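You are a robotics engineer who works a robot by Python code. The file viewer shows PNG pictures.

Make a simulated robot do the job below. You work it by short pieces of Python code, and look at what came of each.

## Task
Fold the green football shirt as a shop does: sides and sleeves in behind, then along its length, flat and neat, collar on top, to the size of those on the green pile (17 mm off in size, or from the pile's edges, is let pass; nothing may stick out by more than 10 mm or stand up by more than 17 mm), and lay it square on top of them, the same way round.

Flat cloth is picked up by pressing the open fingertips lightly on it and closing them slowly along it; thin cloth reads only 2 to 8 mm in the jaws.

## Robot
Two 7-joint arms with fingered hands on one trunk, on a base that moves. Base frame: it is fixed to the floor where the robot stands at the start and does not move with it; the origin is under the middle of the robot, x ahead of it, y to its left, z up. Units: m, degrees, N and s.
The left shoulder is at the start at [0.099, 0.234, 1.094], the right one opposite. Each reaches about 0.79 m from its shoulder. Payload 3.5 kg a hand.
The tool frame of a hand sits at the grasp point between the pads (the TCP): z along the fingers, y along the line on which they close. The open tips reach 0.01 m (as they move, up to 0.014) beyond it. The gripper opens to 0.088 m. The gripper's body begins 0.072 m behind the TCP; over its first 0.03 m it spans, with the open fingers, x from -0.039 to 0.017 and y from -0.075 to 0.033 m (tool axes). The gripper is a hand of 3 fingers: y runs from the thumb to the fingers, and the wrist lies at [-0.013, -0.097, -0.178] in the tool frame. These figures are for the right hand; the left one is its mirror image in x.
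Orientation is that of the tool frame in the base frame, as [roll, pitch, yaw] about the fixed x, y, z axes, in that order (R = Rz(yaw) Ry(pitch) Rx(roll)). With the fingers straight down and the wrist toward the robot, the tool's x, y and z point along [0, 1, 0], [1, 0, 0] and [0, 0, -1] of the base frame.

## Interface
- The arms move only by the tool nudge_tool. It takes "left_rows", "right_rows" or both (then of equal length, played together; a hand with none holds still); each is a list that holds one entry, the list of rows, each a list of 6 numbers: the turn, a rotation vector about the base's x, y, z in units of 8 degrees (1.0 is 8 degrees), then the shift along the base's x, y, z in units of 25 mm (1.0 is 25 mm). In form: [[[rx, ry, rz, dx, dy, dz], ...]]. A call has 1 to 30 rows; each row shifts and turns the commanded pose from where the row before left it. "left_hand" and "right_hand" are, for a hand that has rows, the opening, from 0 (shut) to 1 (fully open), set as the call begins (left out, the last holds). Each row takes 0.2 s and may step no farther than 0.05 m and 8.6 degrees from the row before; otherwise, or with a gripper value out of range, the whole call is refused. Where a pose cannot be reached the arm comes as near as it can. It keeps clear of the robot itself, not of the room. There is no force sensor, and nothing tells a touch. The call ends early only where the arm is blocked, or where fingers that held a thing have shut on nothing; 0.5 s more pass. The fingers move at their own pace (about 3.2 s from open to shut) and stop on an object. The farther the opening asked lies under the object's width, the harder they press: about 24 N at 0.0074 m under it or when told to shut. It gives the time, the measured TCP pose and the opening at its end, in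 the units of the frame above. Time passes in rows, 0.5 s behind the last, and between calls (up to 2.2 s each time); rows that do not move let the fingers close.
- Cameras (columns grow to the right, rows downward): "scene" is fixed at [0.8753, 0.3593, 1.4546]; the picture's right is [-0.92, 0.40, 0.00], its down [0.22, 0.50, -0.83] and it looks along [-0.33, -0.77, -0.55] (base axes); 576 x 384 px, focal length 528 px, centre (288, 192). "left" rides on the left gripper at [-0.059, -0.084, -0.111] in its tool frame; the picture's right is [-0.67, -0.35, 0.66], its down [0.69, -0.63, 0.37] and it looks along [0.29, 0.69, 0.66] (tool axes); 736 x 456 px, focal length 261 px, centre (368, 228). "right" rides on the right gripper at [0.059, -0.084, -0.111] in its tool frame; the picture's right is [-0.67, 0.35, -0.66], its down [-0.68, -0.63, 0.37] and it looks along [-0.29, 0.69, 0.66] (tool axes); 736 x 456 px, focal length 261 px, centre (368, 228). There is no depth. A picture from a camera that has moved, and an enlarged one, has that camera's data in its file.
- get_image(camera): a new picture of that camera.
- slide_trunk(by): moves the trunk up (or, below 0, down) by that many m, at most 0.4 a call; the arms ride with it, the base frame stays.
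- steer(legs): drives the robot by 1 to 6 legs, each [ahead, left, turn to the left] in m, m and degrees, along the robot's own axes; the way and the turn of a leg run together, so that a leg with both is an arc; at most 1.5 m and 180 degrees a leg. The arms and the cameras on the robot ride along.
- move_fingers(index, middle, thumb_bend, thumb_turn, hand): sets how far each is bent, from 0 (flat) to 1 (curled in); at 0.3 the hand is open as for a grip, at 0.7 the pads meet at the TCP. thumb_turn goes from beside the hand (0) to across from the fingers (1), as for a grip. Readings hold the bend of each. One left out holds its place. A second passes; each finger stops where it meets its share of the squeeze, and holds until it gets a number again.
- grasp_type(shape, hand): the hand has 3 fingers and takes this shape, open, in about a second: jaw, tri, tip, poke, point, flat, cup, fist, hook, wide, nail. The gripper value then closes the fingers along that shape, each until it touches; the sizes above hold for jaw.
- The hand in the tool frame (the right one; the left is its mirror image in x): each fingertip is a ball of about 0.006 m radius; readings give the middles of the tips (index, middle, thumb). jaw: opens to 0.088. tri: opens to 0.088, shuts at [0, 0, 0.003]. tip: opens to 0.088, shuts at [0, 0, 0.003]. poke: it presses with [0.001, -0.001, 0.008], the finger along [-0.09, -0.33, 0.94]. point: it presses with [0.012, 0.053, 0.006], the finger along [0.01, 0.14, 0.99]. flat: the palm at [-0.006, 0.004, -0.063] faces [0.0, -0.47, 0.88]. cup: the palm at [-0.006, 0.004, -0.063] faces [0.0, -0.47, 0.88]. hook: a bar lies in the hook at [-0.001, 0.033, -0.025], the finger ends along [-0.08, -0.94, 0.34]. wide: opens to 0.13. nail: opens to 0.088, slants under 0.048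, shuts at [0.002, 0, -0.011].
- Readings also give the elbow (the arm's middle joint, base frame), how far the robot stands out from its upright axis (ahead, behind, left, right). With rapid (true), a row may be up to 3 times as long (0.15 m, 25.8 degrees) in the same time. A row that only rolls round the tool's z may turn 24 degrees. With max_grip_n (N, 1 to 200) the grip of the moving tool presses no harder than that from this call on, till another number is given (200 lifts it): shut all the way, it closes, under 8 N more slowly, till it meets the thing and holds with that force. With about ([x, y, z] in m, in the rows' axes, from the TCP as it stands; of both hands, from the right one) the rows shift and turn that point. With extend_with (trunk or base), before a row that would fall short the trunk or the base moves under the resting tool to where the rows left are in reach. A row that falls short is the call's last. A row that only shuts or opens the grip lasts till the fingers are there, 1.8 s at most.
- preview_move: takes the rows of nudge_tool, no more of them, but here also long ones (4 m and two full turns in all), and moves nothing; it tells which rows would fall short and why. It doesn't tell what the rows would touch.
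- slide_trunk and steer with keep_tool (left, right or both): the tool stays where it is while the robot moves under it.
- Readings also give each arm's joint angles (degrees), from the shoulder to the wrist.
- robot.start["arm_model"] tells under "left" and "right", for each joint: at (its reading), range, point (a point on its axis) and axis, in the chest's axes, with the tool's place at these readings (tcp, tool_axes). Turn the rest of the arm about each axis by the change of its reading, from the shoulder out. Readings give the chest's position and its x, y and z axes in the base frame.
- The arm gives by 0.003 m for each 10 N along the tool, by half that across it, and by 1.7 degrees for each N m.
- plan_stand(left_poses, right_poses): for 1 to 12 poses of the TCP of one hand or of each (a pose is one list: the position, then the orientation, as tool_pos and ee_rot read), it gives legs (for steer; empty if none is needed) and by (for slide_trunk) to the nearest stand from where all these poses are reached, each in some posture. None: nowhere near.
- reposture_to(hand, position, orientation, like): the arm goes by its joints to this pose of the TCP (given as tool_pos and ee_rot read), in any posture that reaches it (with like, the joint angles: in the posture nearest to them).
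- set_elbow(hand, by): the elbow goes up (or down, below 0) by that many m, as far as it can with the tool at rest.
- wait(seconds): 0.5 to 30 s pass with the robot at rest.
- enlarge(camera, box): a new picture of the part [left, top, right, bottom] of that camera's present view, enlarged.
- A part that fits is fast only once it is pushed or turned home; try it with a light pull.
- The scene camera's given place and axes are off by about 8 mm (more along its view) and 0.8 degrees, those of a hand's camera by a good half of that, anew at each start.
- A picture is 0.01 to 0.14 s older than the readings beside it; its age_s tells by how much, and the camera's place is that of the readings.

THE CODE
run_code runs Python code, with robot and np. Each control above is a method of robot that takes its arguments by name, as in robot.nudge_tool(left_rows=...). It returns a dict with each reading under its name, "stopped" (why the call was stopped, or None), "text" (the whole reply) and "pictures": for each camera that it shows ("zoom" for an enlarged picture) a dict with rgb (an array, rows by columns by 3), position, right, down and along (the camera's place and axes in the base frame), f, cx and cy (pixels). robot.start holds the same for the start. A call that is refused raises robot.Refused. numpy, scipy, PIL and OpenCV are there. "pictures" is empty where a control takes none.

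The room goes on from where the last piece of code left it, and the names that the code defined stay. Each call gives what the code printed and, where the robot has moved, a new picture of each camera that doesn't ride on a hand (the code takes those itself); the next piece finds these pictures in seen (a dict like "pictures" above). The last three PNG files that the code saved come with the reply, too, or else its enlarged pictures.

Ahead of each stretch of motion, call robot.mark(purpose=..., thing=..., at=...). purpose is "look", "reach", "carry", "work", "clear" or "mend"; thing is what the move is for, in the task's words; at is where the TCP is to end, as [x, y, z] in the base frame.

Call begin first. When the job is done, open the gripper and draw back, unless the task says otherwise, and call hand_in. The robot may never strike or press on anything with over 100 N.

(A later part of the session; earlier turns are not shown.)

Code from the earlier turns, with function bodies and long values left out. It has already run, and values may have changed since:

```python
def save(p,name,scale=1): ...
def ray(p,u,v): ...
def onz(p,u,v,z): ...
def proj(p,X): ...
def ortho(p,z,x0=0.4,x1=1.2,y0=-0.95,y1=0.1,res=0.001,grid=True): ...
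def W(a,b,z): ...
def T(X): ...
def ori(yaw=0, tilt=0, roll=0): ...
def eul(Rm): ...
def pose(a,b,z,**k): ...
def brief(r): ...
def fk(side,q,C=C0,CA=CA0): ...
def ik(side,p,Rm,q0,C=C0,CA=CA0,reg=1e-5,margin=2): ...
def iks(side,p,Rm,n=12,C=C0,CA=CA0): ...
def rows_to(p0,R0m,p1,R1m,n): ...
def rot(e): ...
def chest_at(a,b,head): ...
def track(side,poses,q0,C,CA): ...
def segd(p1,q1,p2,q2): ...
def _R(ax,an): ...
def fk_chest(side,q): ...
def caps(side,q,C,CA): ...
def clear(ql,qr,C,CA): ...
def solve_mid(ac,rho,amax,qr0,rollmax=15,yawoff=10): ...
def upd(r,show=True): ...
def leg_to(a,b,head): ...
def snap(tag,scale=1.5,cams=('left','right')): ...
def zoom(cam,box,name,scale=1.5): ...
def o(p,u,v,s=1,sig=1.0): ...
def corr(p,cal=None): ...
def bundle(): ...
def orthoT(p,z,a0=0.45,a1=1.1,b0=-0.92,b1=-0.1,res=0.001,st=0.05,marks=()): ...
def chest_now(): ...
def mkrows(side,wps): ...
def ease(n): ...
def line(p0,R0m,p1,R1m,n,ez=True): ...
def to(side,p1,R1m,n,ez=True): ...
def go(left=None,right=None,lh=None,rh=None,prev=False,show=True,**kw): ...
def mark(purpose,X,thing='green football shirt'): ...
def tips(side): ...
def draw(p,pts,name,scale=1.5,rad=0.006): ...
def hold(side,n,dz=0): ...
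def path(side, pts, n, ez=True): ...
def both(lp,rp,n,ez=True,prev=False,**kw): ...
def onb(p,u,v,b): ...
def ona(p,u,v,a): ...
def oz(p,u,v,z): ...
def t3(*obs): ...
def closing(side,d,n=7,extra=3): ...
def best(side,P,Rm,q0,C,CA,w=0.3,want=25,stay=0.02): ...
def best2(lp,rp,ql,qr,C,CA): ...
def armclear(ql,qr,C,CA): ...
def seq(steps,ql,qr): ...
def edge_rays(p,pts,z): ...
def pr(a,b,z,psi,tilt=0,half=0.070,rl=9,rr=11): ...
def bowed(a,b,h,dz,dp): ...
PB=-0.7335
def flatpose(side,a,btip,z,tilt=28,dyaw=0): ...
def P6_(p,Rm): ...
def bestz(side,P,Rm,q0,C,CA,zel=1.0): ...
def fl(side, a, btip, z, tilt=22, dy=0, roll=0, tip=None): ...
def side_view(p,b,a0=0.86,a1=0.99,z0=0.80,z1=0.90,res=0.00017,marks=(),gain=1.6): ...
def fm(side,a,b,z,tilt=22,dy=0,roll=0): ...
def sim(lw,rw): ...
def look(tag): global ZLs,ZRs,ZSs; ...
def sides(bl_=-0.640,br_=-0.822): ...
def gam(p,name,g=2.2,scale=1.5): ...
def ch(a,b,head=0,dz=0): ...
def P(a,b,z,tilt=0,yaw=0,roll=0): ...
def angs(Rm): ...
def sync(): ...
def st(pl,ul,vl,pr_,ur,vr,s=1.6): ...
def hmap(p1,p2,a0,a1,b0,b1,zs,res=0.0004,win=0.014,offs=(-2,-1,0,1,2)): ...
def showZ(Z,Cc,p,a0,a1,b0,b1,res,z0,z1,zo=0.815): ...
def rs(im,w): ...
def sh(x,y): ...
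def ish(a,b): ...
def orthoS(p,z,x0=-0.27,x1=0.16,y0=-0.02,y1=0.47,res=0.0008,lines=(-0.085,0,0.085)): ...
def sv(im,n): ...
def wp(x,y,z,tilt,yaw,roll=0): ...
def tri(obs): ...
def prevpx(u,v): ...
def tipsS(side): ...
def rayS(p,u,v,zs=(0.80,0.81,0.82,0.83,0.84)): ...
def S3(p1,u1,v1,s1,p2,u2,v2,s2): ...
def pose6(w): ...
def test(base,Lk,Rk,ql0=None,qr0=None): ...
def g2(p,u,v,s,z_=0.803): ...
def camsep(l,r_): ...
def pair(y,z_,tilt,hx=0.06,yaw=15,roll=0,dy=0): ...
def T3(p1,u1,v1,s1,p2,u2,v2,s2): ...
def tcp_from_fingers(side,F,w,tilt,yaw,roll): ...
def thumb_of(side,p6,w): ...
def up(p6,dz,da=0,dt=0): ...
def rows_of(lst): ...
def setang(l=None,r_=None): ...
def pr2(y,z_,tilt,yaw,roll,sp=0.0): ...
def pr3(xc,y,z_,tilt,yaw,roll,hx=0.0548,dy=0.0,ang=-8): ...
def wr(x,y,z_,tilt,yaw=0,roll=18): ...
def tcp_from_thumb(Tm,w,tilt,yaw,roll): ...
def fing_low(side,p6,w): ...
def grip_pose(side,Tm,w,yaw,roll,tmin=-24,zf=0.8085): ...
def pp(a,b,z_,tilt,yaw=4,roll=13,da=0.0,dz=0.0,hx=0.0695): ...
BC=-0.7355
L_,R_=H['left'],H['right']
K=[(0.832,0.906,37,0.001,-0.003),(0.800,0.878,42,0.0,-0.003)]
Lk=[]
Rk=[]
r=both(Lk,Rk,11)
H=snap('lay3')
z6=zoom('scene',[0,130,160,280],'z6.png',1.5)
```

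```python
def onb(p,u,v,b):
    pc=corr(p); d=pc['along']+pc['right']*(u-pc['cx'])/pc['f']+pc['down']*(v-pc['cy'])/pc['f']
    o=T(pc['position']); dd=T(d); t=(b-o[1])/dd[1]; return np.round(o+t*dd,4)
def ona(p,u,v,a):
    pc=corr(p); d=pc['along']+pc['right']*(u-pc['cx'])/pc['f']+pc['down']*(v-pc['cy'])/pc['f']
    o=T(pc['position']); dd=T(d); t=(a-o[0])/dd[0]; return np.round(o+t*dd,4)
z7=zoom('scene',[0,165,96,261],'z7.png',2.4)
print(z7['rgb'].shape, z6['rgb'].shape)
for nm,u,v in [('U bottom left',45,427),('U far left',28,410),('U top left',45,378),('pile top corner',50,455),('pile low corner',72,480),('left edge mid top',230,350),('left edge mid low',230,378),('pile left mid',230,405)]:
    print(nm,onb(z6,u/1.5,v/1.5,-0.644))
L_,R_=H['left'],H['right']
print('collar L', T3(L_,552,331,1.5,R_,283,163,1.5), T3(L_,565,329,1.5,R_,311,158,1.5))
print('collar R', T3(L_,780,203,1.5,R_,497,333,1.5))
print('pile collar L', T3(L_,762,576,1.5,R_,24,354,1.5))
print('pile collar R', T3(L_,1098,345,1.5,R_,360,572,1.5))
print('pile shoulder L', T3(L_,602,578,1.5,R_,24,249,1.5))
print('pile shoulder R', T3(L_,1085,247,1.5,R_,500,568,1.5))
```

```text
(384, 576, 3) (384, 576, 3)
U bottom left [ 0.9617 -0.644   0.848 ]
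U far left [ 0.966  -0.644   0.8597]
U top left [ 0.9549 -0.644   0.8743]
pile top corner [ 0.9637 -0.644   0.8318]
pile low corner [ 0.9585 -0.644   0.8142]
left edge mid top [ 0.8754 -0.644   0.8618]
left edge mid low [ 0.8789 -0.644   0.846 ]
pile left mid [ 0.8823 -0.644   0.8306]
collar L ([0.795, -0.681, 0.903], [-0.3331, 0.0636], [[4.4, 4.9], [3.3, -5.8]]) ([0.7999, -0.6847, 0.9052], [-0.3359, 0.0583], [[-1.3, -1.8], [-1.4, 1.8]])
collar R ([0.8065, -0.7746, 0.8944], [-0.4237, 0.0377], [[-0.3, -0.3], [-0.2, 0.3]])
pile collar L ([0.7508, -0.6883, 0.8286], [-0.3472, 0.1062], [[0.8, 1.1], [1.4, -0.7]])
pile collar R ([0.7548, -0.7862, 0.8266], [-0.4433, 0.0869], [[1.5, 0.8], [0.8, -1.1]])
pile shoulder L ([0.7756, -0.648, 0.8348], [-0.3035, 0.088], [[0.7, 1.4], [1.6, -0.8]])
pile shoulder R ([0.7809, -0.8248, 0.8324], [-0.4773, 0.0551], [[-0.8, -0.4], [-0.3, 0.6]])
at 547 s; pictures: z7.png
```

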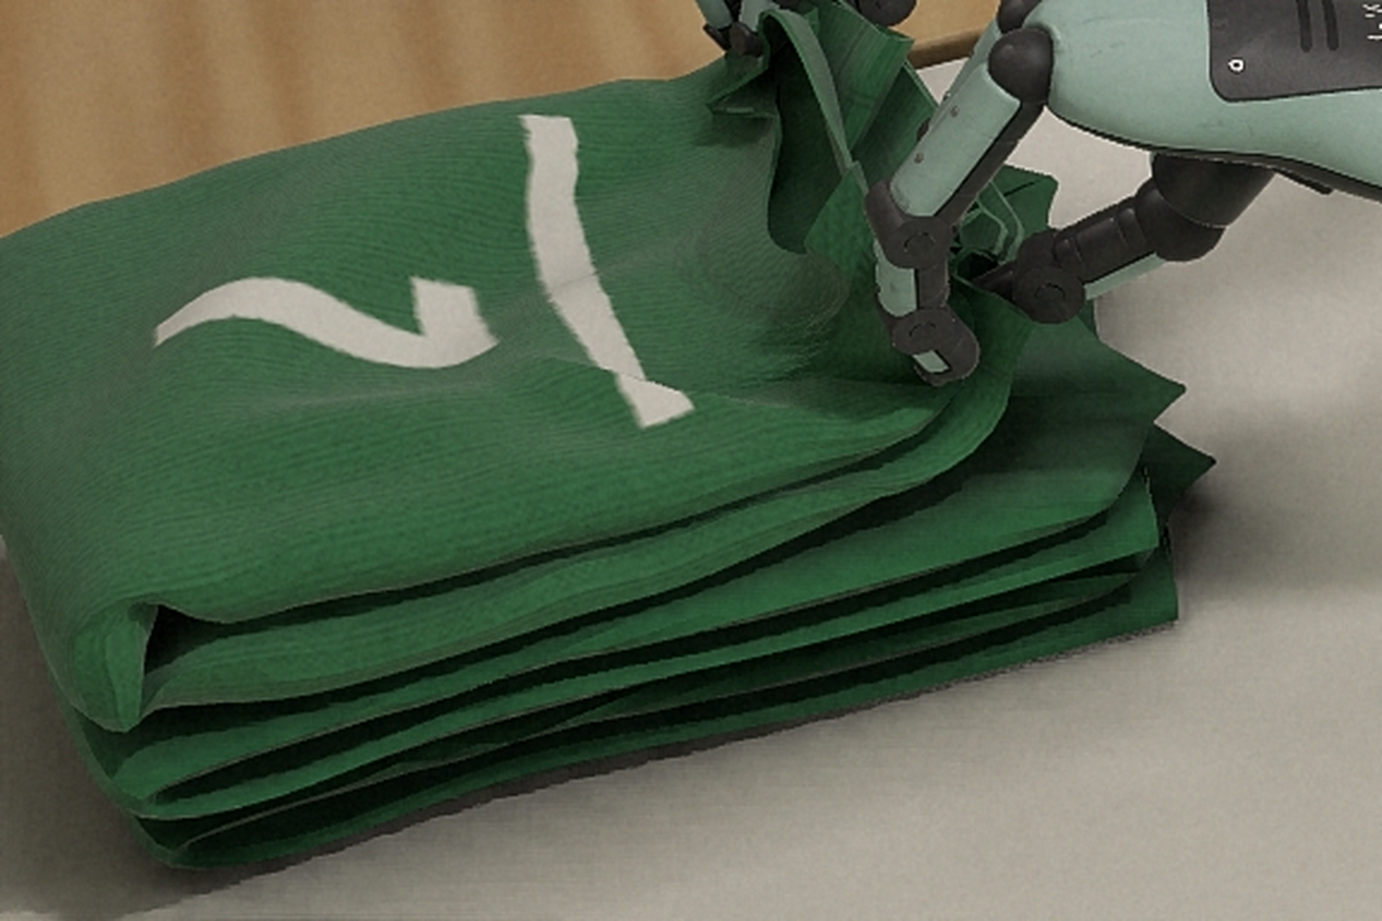

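```python
print('left side', T3(L_,588,490,1.5,R_,160,246,1.5), T3(L_,557,467,1.5,R_,146,215,1.5))
print('right side', T3(L_,956,210,1.5,R_,527,485,1.5))
for t_,zz in [(48,0.863),(54,0.862),(60,0.862)]:
    l,r_=pp(0.787,BC,zz,t_,da=-0.002)
    r=both([l],[r_],5,prev=True)
zl=zoom('left',[330,90,700,400],'zl.png',1.5)
zr=zoom('right',[70,80,420,390],'zr.png',1.5)
```

```text
left side ([0.8046, -0.655, 0.8473], [-0.3058, 0.0583], [[1.3, 1.9], [1.9, -1.5]]) ([0.7961, -0.6531, 0.861], [-0.3053, 0.067], [[5.6, 6.9], [6.3, -6.9]])
right side ([0.8012, -0.8193, 0.8552], [-0.4687, 0.036], [[1.9, 1.3], [1.0, -1.7]])
every row is in reach
left fingertips at the last pose, as now bent (base frame): [[0.863, -0.579, 0.867], [0.859, -0.562, 0.861], [0.853, -0.576, 0.858]]
right fingertips at the last pose, as now bent (base frame): [[0.877, -0.704, 0.864], [0.883, -0.718, 0.862], [0.869, -0.711, 0.853]]
every row is in reach
left fingertips at the last pose, as now bent (base frame): [[0.862, -0.579, 0.867], [0.859, -0.562, 0.86], [0.853, -0.576, 0.857]]
right fingertips at the last pose, as now bent (base frame): [[0.877, -0.704, 0.863], [0.883, -0.718, 0.862], [0.87, -0.711, 0.851]]
every row is in reach
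left fingertips at the last pose, as now bent (base frame): [[0.861, -0.579, 0.867], [0.859, -0.562, 0.86], [0.854, -0.576, 0.857]]
right fingertips at the last pose, as now bent (base frame): [[0.877, -0.704, 0.864], [0.883, -0.718, 0.863], [0.871, -0.71, 0.85]]
at 547 s; pictures: scene, zl.png, zr.png
```

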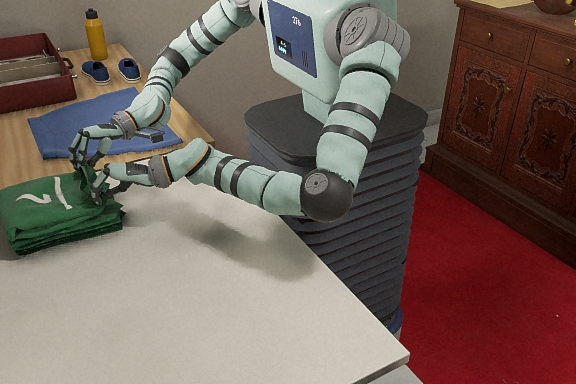

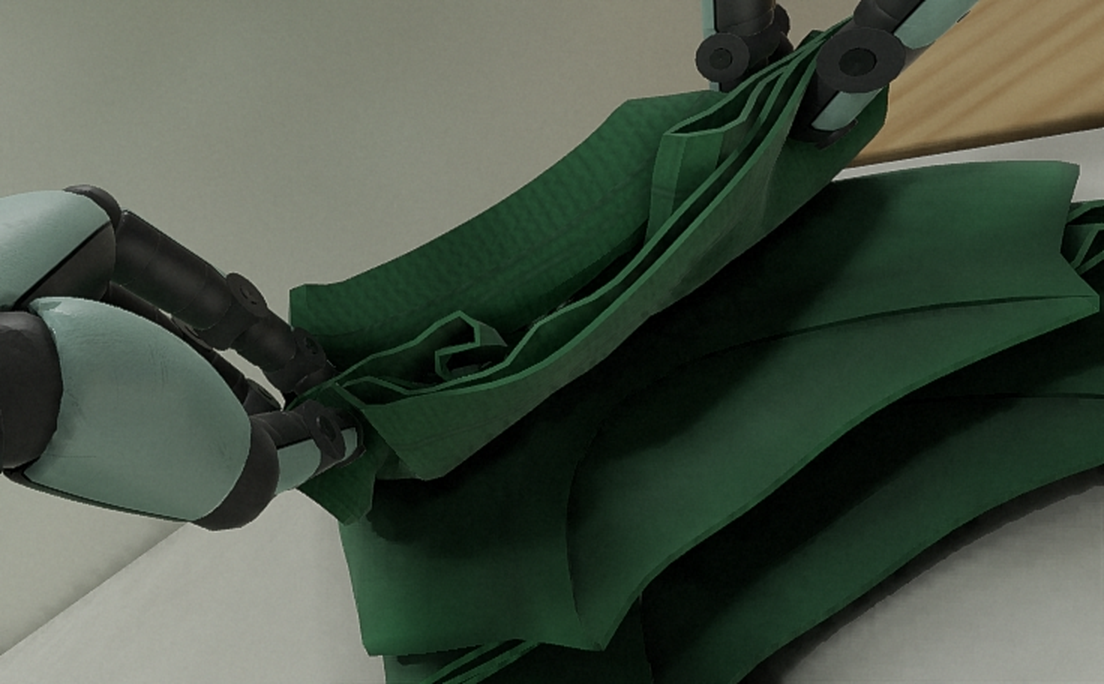

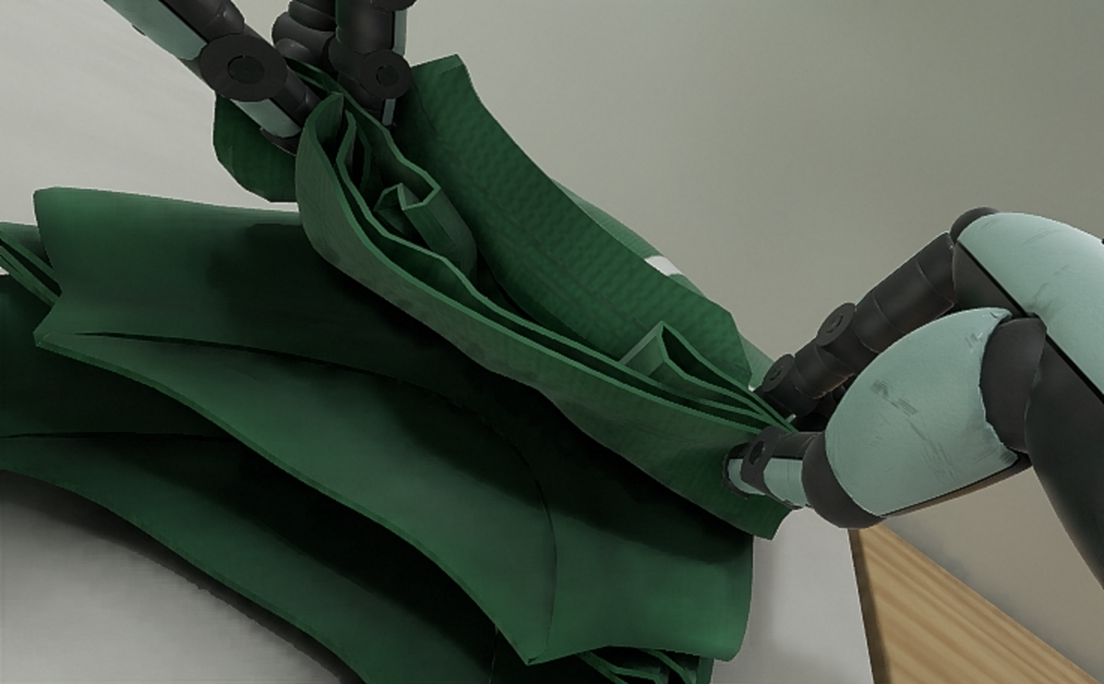

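```python
BC=-0.7362
l,r_=pp(0.786,BC,0.863,51,da=-0.002,dz=-0.001,hx=0.0725)
for s,p in [('left',l),('right',r_)]:
    R=ori(tilt=p[3],yaw=p[4],roll=p[5]); sx=-1 if s=='left' else 1
    print(s,'cam',T(W(*p[:3])+R@np.array([0.059*sx,-0.084,-0.111])),'wrist',T(W(*p[:3])+R@np.array([-0.013*sx,-0.097,-0.178])))
robot.mark(purpose='carry',thing='green football shirt',at=[float(x) for x in W(0.786,BC,0.863)])
r=both([l],[r_],6)
print(T(np.array(r['left_elbow'])),T(np.array(r['right_elbow'])))
H=snap('lay4')
z7=zoom('scene',[0,160,144,264],'z7.png',2.0)
```

```text
left cam [ 0.6349 -0.6859  0.8731] wrist [ 0.5946 -0.5976  0.8939]
right cam [ 0.6389 -0.7865  0.8751] wrist [ 0.5986 -0.8748  0.8959]
t 548.5 stopped None base [0.3065, -0.6976, 6.7]
  left tcp(abz) [ 0.784  -0.6635  0.8623] [128.3, 8.3, 82.4] w 0.0 q [41.3, 38.5, -62.4, 103.4, -30.1, -61.4, 121.5]
     tips [[-0.0046, 0.0076, 0.0051], [0.011, 0.0013, 0.0021], [-0.0015, -0.0054, 0.0023]] bend [0.66, 0.72, 0.7, 1.0]
  right tcp(abz) [ 0.7878 -0.8081  0.8647] [128.1, -8.3, 110.5] w 0.0 q [36.1, 37.5, -55.2, 103.7, -32.7, -55.1, 115.4]
     tips [[0.0051, 0.0024, 0.0043], [-0.01, 0.0039, 0.0044], [-0.0001, -0.0119, 0.0025]] bend [0.69, 0.7, 0.68, 1.0]
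   left measured - commanded (mm) [0.  0.2 0.3] deg [-0.2  0.   0.1]
   right measured - commanded (mm) [-0.2  0.6  0.7] deg [ 0.2 -0.1 -0.2]
[ 0.4627 -0.3466  0.943 ] [ 0.4437 -1.1144  0.928 ]
at 550 s; pictures: scene, left_lay4.png, right_lay4.png, z7.png
```

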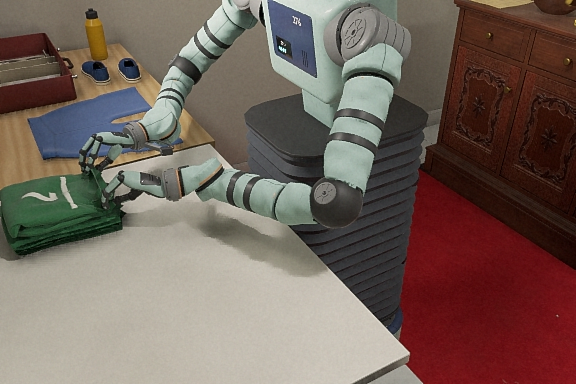

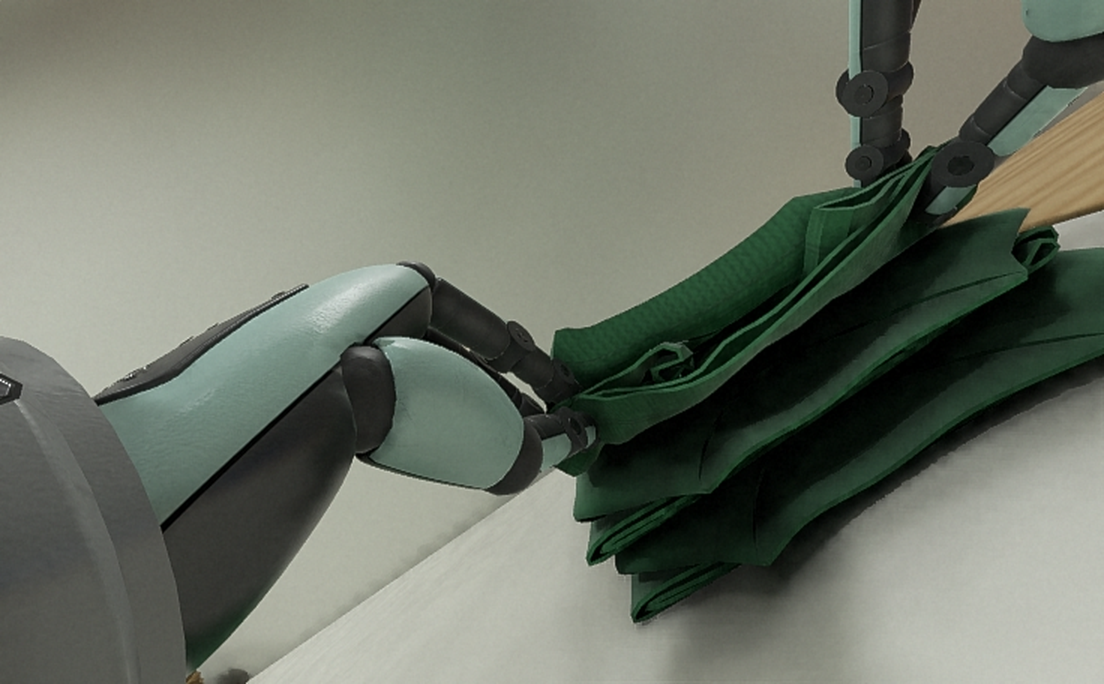

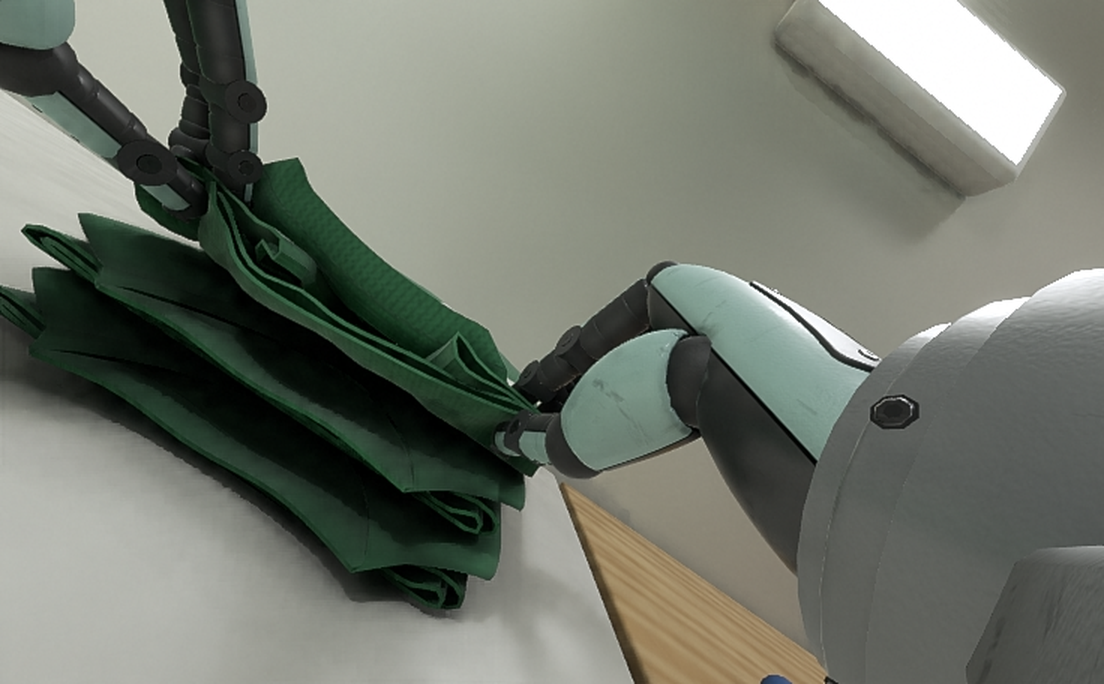

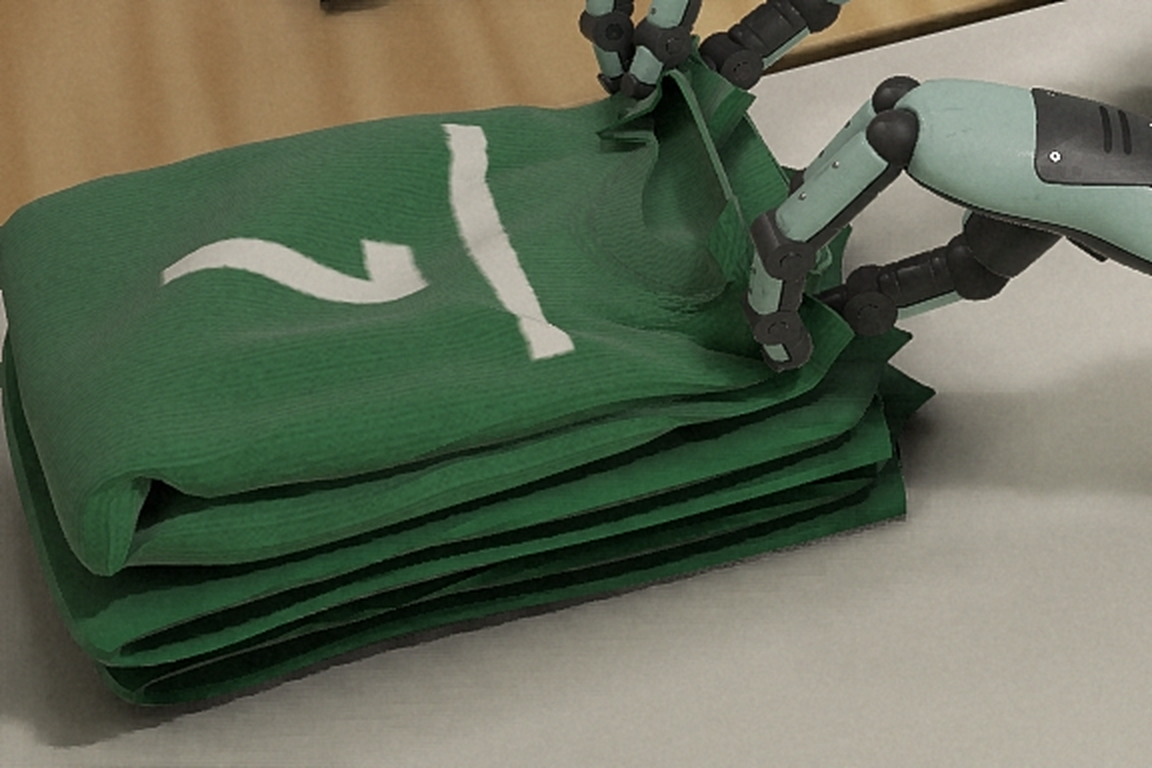

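```python
for nm,u,v in [('U bottom left',108,575),('U far left',75,540),('U top left',140,478),('pile top corner',108,667),('pile top far',80,640),('left edge mid top',480,440),('left edge mid low',480,490),('pile left mid',480,530),('hem corner',850,325),('hem side',815,385)]:
    print(nm,onb(z7,u/2,v/2,-0.646))
for nm,u,v,b in [('U far mid',18,380,-0.73),('U far right',2,240,-0.81),('pile far mid',2,380,-0.73),('digit top',165,275,-0.733),('digit hump',250,250,-0.733),('digit low',360,290,-0.733),('bar',500,250,-0.733)]:
    print(nm,onb(z7,u/2,v/2,b))
L_,R_=H['left'],H['right']
print('collar L', T3(L_,556,331,1.5,R_,270,163,1.5), T3(L_,572,329,1.5,R_,297,158,1.5))
print('collar R', T3(L_,796,197,1.5,R_,488,330,1.5))
print(T(np.array(tips('left'))) if False else [np.round(T(t),4) for t in tips('left')],[np.round(T(t),4) for t in tips('right')])
z8=zoom('scene',[70,160,140,230],'z8.png',2.4)
```

```text
U bottom left [ 0.9556 -0.646   0.8519]
U far left [ 0.9598 -0.646   0.8643]
U top left [ 0.9421 -0.646   0.8766]
pile top corner [ 0.9623 -0.646   0.8256]
pile top far [ 0.9661 -0.646   0.8357]
left edge mid top [ 0.8661 -0.646   0.8608]
left edge mid low [ 0.8693 -0.646   0.8461]
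pile left mid [ 0.8718 -0.646   0.8342]
hem corner [ 0.7718 -0.646   0.8644]
hem side [ 0.7837 -0.646   0.8492]
U far mid [ 0.9649 -0.73    0.8622]
U far right [ 0.9619 -0.81    0.859 ]
pile far mid [ 0.9683 -0.73    0.8634]
digit top [ 0.9247 -0.733   0.88  ]
digit hump [ 0.9037 -0.733   0.881 ]
digit low [ 0.8809 -0.733   0.8608]
bar [ 0.8446 -0.733   0.8619]
collar L ([0.7801, -0.6795, 0.8866], [-0.3339, 0.0786], [[4.1, 4.7], [3.1, -5.4]]) ([0.7828, -0.6841, 0.889], [-0.3381, 0.0752], [[-1.7, -2.4], [-1.7, 2.3]])
collar R ([0.7874, -0.7753, 0.8798], [-0.4274, 0.0565], [[-0.4, -0.5], [-0.3, 0.5]])
[array([ 0.7915, -0.6697,  0.8657]), array([ 0.789 , -0.6536,  0.8604]), array([ 0.782 , -0.6654,  0.8569])] [array([ 0.7913, -0.8019,  0.8647]), array([ 0.7959, -0.8163,  0.8636]), array([ 0.7822, -0.8079,  0.8539])]
at 552 s; pictures: z8.png
```

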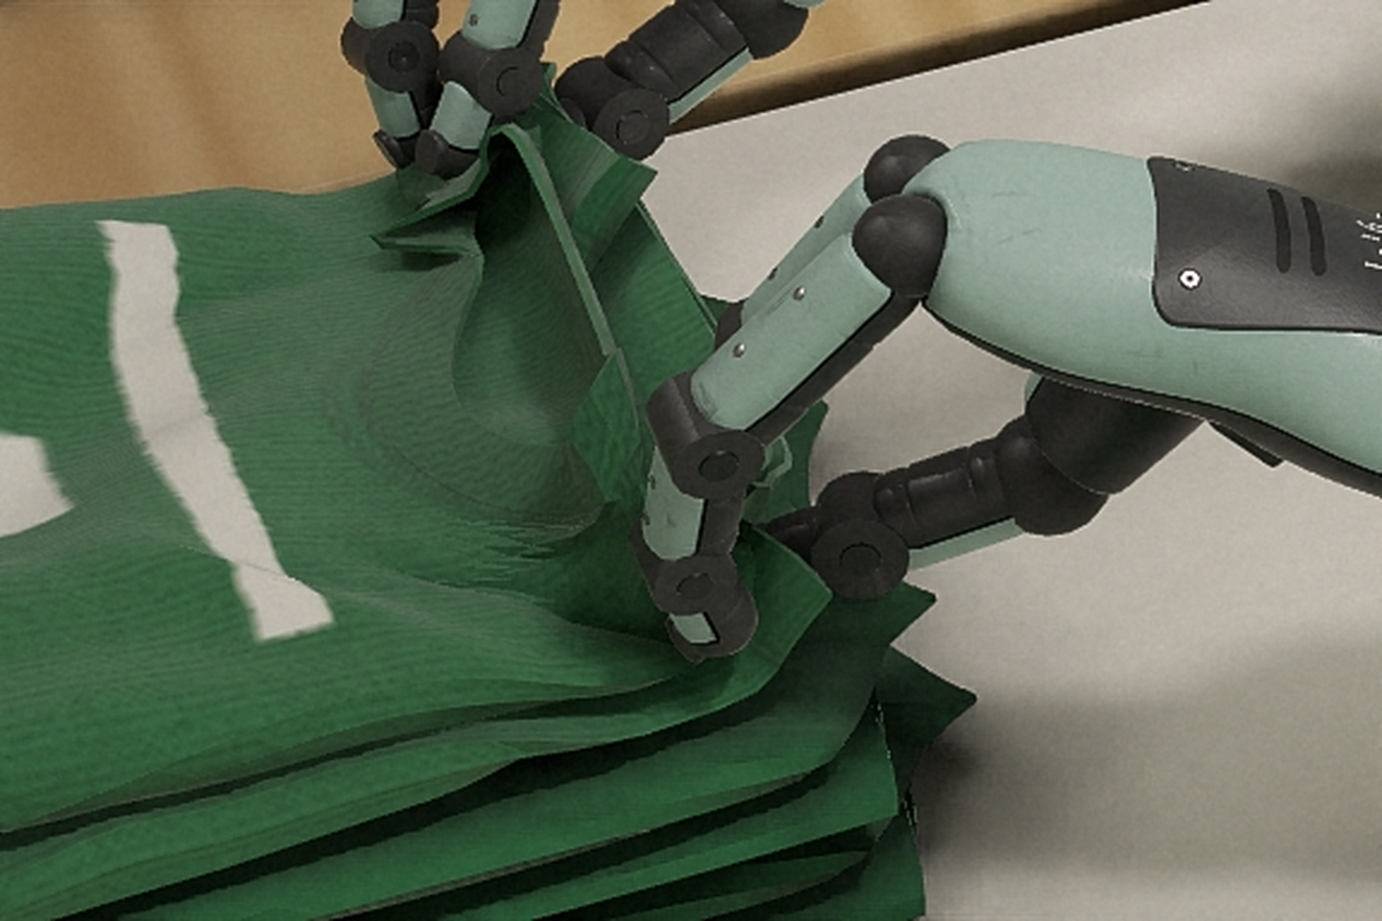

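```python
seq=[(0.786,0.864,51),(0.7855,0.8655,51),(0.785,0.867,51),(0.783,0.8685,51),(0.779,0.870,51),(0.773,0.871,51),(0.765,0.872,51),(0.756,0.873,50.5),(0.747,0.875,50),(0.739,0.879,48.5),(0.733,0.885,46),(0.730,0.892,43)]
Lk=[];Rk=[]
for a,z,t in seq:
    l,r_=pp(a,BC,z,t,da=-0.002,dz=-0.001,hx=0.0725); Lk.append(l); Rk.append(r_)
r=go(left=rows_of(Lk),right=rows_of(Rk),prev=True)
assert 'every row' in r['text']
robot.mark(purpose='clear',thing='green football shirt',at=[float(x) for x in W(0.730,BC,0.892)])
r=go(left=rows_of(Lk),right=rows_of(Rk),lh=0.3,rh=0.3); setang(Lk[-1],Rk[-1])
H=snap('rel0')
z7=zoom('scene',[0,160,144,264],'z7.png',2.0)
```

```text
every row is in reach
left fingertips at the last pose, as now bent (base frame): [[0.807, -0.582, 0.894], [0.802, -0.566, 0.888], [0.796, -0.579, 0.886]]
right fingertips at the last pose, as now bent (base frame): [[0.821, -0.714, 0.894], [0.827, -0.728, 0.892], [0.812, -0.721, 0.884]]
t 556.4 stopped None base [0.3065, -0.6976, 6.7]
  left tcp(abz) [ 0.728  -0.6635  0.8915] [136.4, 9.3, 83.7] w 0.0282 q [38.4, 42.1, -59.3, 121.0, -10.4, -72.8, 109.4]
     tips [[-0.0057, 0.0187, 0.004], [0.0085, 0.0182, 0.002], [-0.0007, -0.0196, 0.0019]] bend [0.58, 0.58, 0.57, 1.0]
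  right tcp(abz) [ 0.7315 -0.8086  0.894 ] [136.2, -9.4, 109.3] w 0.0262 q [33.3, 41.5, -53.0, 121.4, -11.3, -67.7, 103.2]
     tips [[0.0047, 0.0185, 0.0021], [-0.0097, 0.0185, 0.0034], [0.0002, -0.0204, 0.0029]] bend [0.58, 0.58, 0.58, 1.0]
   left measured - commanded (mm) [-0.   0.2  0.5] deg [0.2 0.1 0.1]
   right measured - commanded (mm) [-0.5  0.1  1. ] deg [-0.  -0.1 -0.2]
at 556 s; pictures: scene, left_rel0.png, right_rel0.png, z7.png
```

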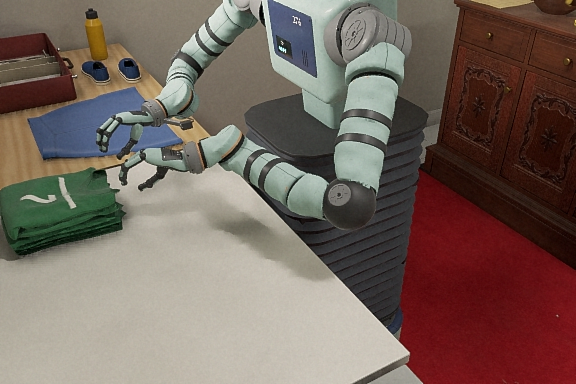

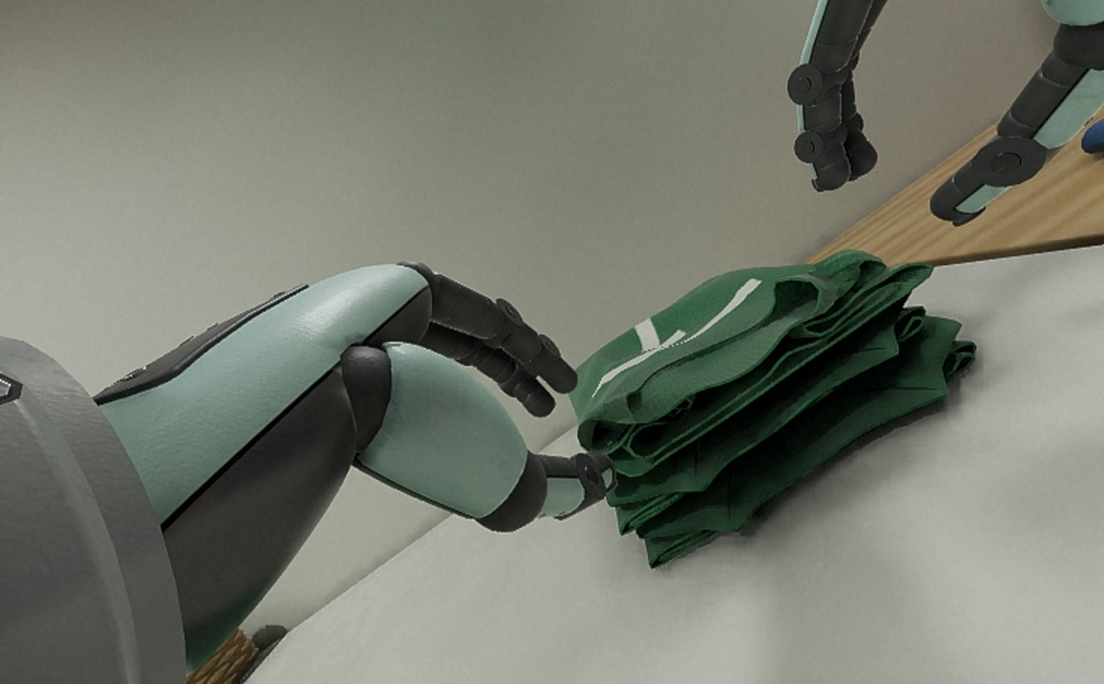

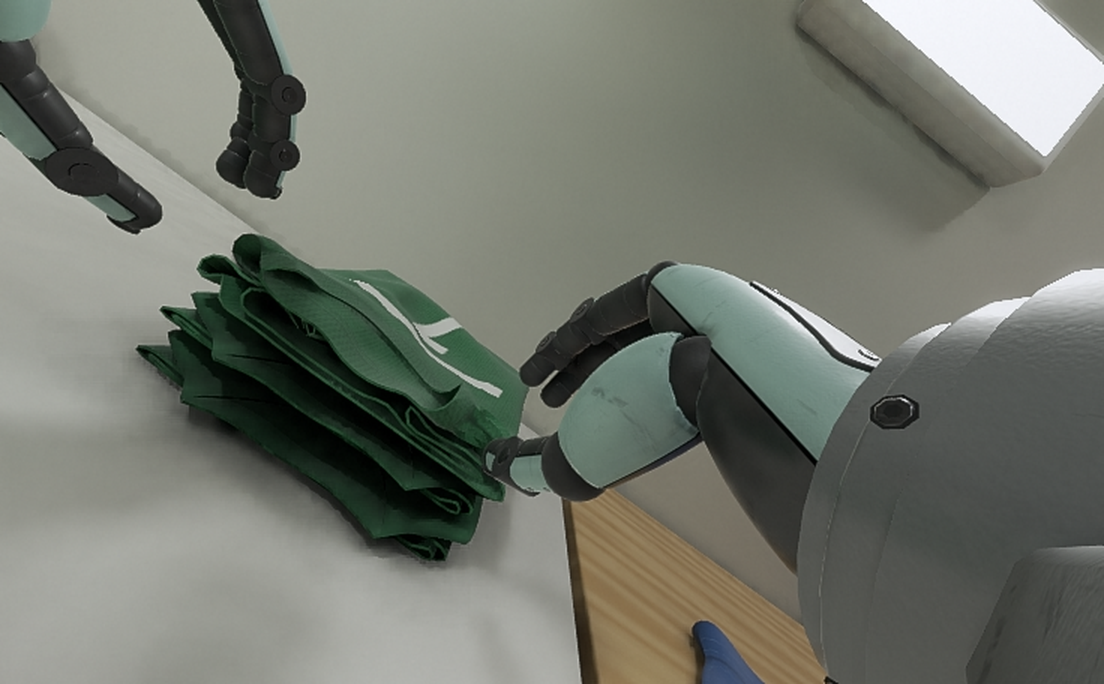

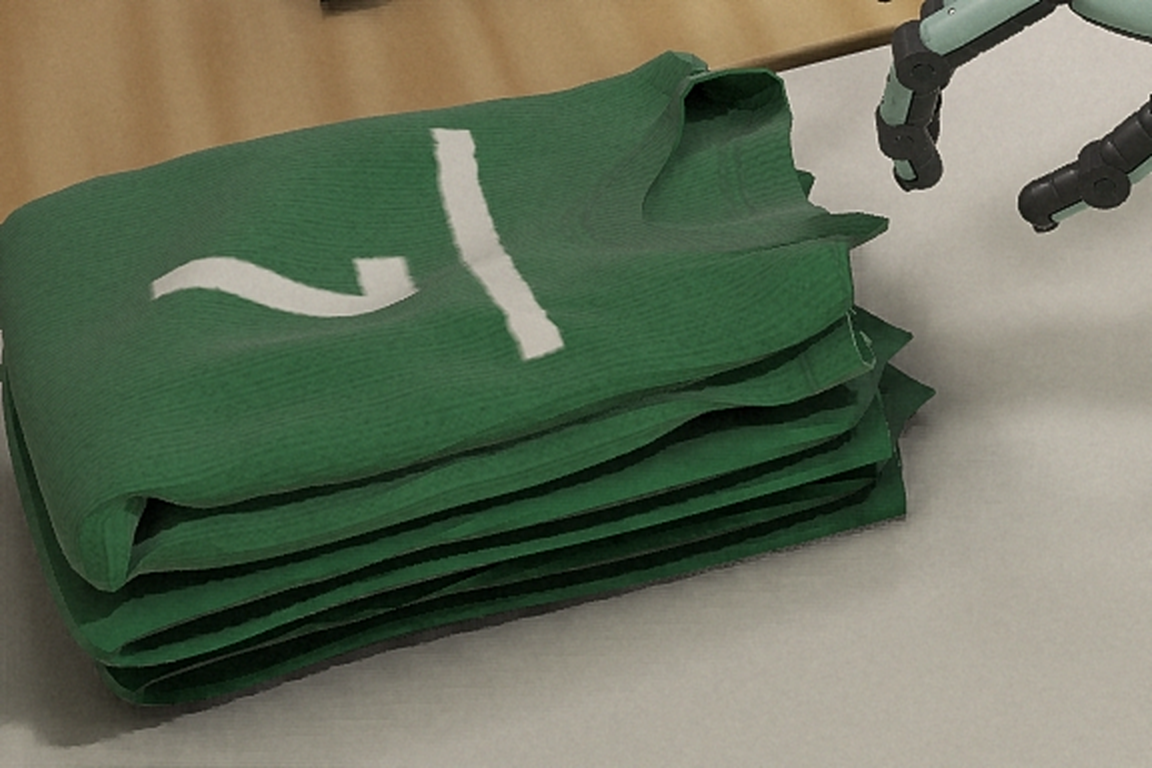

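```python
zl=zoom('left',[370,150,670,390],'zl.png',1.8)
zr=zoom('right',[80,140,370,385],'zr.png',1.8)
z8=zoom('scene',[66,160,126,220],'z8.png',2.2)
```

```text
at 556 s; pictures: zl.png, zr.png, z8.png
```

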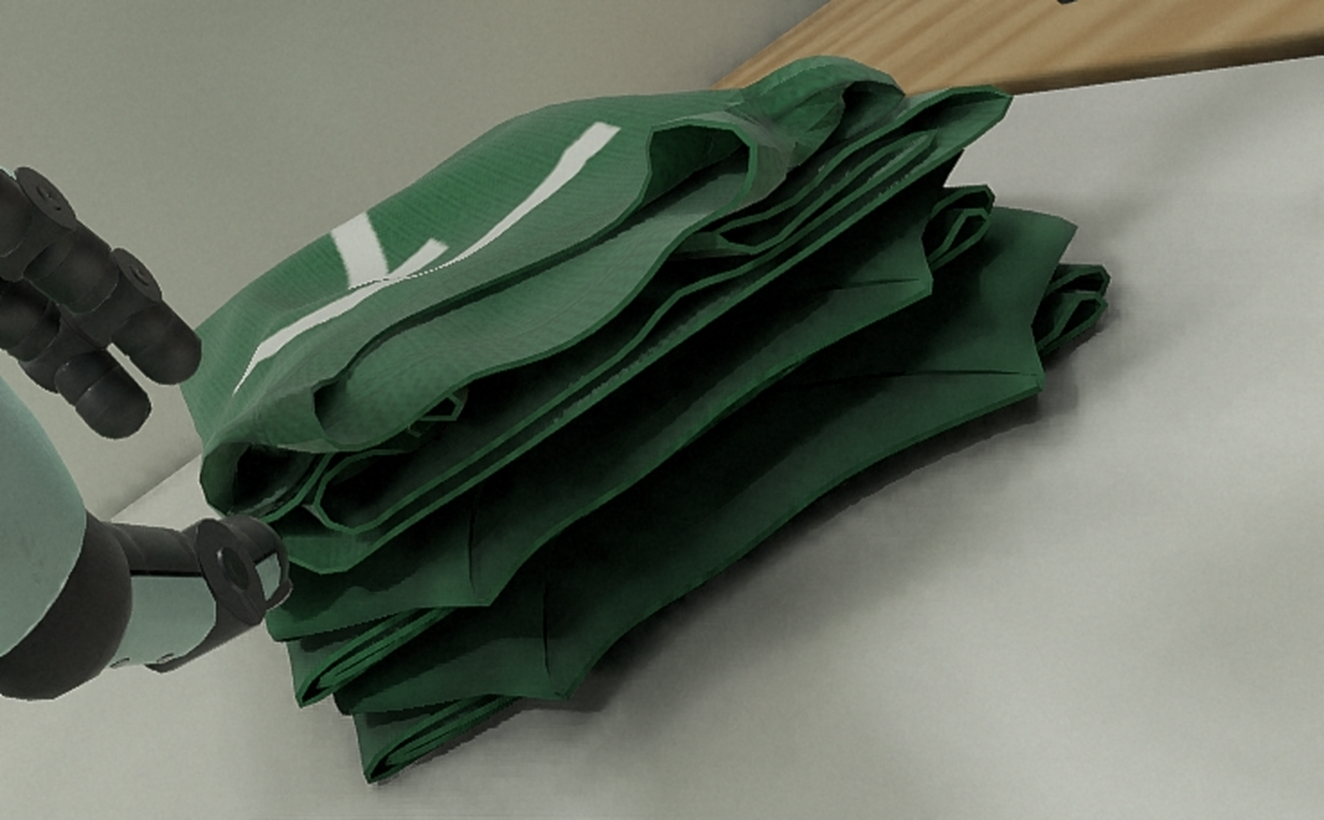

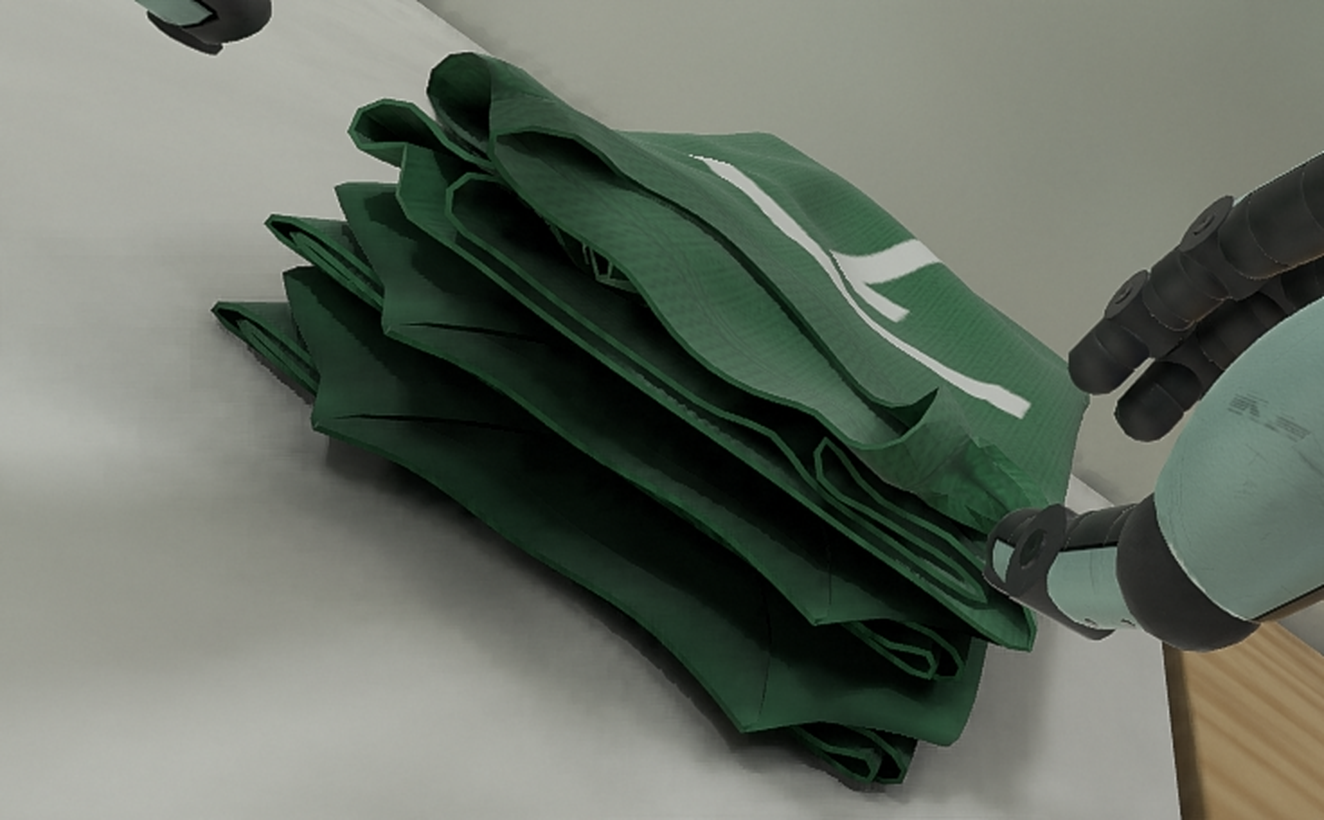

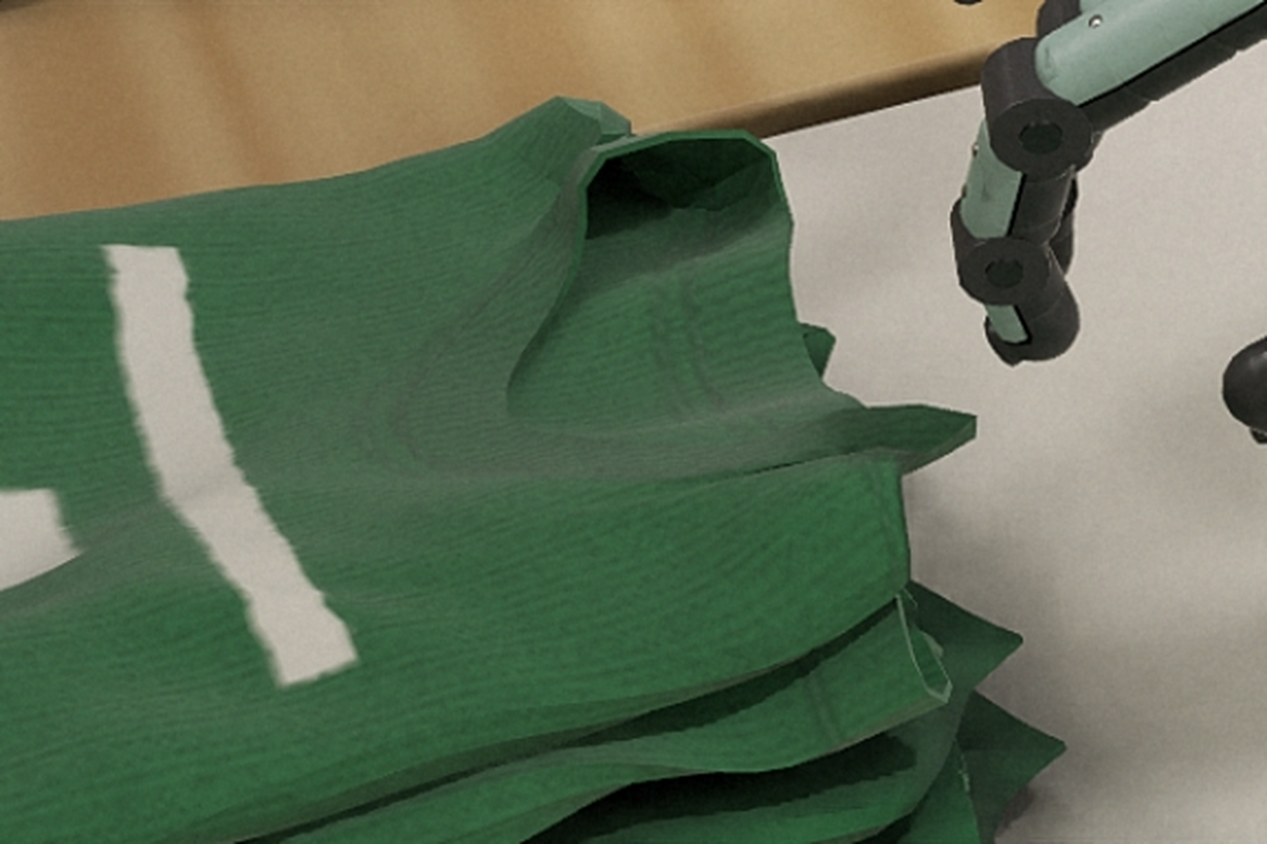

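```python
def TT(n,a,b): 
    x=T3(zl,a[0],a[1],1.8,zr,b[0],b[1],1.8); print(n,x[0],x[2])
TT('left collar point',(325,440),(497,138))
TT('right collar curl',(653,130),(937,390))
TT('right neck back edge',(752,150),(872,447))
TT('right shoulder top',(820,58),(975,440))
TT('hem right',(1010,97),(1032,648))
TT('left shoulder',(203,490),(432,85))
TT('pile collar L',(490,604),(385,330))
TT('pile collar R',(930,293),(817,623))
TT('bar left end',(240,385),(695,157))
TT('bar right end',(610,125),(1027,410))
TT('digit far end',(345,222),(930,250))
TT('back neck mid',(560,355),(700,360))
TT('front neck mid',(520,270),(770,290))
TT('hem mid',(590,410),(600,370))
def TS(n,a,b,p=zl): 
    x=T3(p,a[0],a[1],1.8,z8,b[0],b[1],2.2); print(n,x[0],x[2])
TS('left collar point',(325,440),(975,425))
TS('right curl',(653,130),(592,155))
TS('right neck back edge',(752,150),(775,150))
TS('right shoulder top',(820,58),(560,98))
TS('hem left',(350,130),(948,695),zr)
TS('left shoulder',(432,85),(908,590),zr)
```

```text
left collar point [0.7541, -0.6827, 0.87] [[-0.1, -0.1], [-0.1, 0.1]]
right collar curl [0.7824, -0.7767, 0.8729] [[1.1, 1.1], [0.8, -1.2]]
right neck back edge [0.7527, -0.7747, 0.8657] [[5.0, 4.4], [3.4, -4.8]]
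right shoulder top [0.7491, -0.7901, 0.8764] [[-2.9, -2.9], [-2.2, 2.9]]
hem right [0.7683, -0.8276, 0.8417] [[-0.4, -0.3], [-0.2, 0.4]]
left shoulder [0.7706, -0.6563, 0.8685] [[4.3, 5.5], [4.7, -5.2]]
pile collar L [0.7493, -0.6889, 0.8294] [[-0.1, -0.2], [-0.2, 0.1]]
pile collar R [0.7553, -0.7865, 0.8265] [[-0.2, -0.2], [-0.2, 0.2]]
bar left end [0.8567, -0.6708, 0.8667] [[-1.0, -1.3], [-1.1, 1.2]]
bar right end [0.8472, -0.7988, 0.8658] [[-0.5, -0.6], [-0.4, 0.6]]
digit far end [0.9231, -0.7347, 0.8777] [[-0.0, -0.1], [-0.0, 0.1]]
back neck mid [0.7748, -0.7316, 0.8491] [[-0.2, -0.2], [-0.2, 0.2]]
front neck mid [0.7743, -0.735, 0.8697] [[-2.2, -2.7], [-2.2, 2.5]]
hem mid [0.7516, -0.7243, 0.8462] [[1.3, 1.4], [1.2, -1.3]]
left collar point [0.7514, -0.6823, 0.8702] [[0.2, 2.1], [-1.2, -1.8]]
right curl [0.7824, -0.7767, 0.8739] [[-0.1, -1.1], [0.3, 1.2]]
right neck back edge [0.7564, -0.7766, 0.8671] [[-0.2, -1.9], [0.6, 1.8]]
right shoulder top [0.7809, -0.8116, 0.8658] [[-0.0, -0.6], [0.2, 0.7]]
hem left [0.7678, -0.6492, 0.8488] [[-2.0, 0.2], [-1.6, -1.1]]
left shoulder [0.77, -0.6549, 0.8647] [[-5.3, 0.6], [-4.2, -3.3]]
at 556 s; pictures: none, as the robot has not moved
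```

```python
l1,r1=pp(0.742,PB,0.935,32,hx=0.08); l2,r2=pp(0.805,PB,0.985,9,hx=0.088)
r=both([l1,l2],[r1,r2],11,prev=True)
assert 'every row' in r['text']
robot.mark(purpose='reach',thing='green football shirt',at=[float(x) for x in W(0.805,PB,0.985)])
r=both([l1,l2],[r1,r2],11)
print(T(np.array(r['left_elbow'])),T(np.array(r['right_elbow'])))
H=snap('top0')
```

```text
every row is in reach
left fingertips at the last pose, as now bent (base frame): [[0.892, -0.555, 0.986], [0.892, -0.541, 0.983], [0.853, -0.551, 0.98]]
right fingertips at the last pose, as now bent (base frame): [[0.91, -0.716, 0.987], [0.913, -0.729, 0.984], [0.873, -0.728, 0.979]]
t 559.2 stopped None base [0.3065, -0.6976, 6.7]
  left tcp(abz) [ 0.8048 -0.6449  0.9855] [170.8, 12.9, 90.4] w 0.0282 q [66.8, 46.4, -46.6, 105.8, 66.2, -86.0, 90.6]
     tips [[-0.0057, 0.0187, 0.004], [0.0085, 0.0182, 0.002], [-0.0007, -0.0196, 0.0019]] bend [0.58, 0.58, 0.57, 1.0]
  right tcp(abz) [ 0.8045 -0.821   0.9861] [170.9, -12.5, 102.7] w 0.0262 q [62.9, 44.1, -40.7, 106.0, 66.3, -90.0, 87.5]
     tips [[0.0047, 0.0185, 0.0021], [-0.0097, 0.0185, 0.0034], [0.0002, -0.0204, 0.0029]] bend [0.58, 0.58, 0.58, 1.0]
   left measured - commanded (mm) [-0.2  0.6  0.5] deg [-0.1  0.  -0. ]
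   right measured - commanded (mm) [-0.5  0.5  1.1] deg [-0.4  0.1  0.2]
[ 0.5437 -0.3428  1.067 ] [ 0.5386 -1.1121  1.048 ]
at 559 s; pictures: scene, left_top0.png, right_top0.png
```

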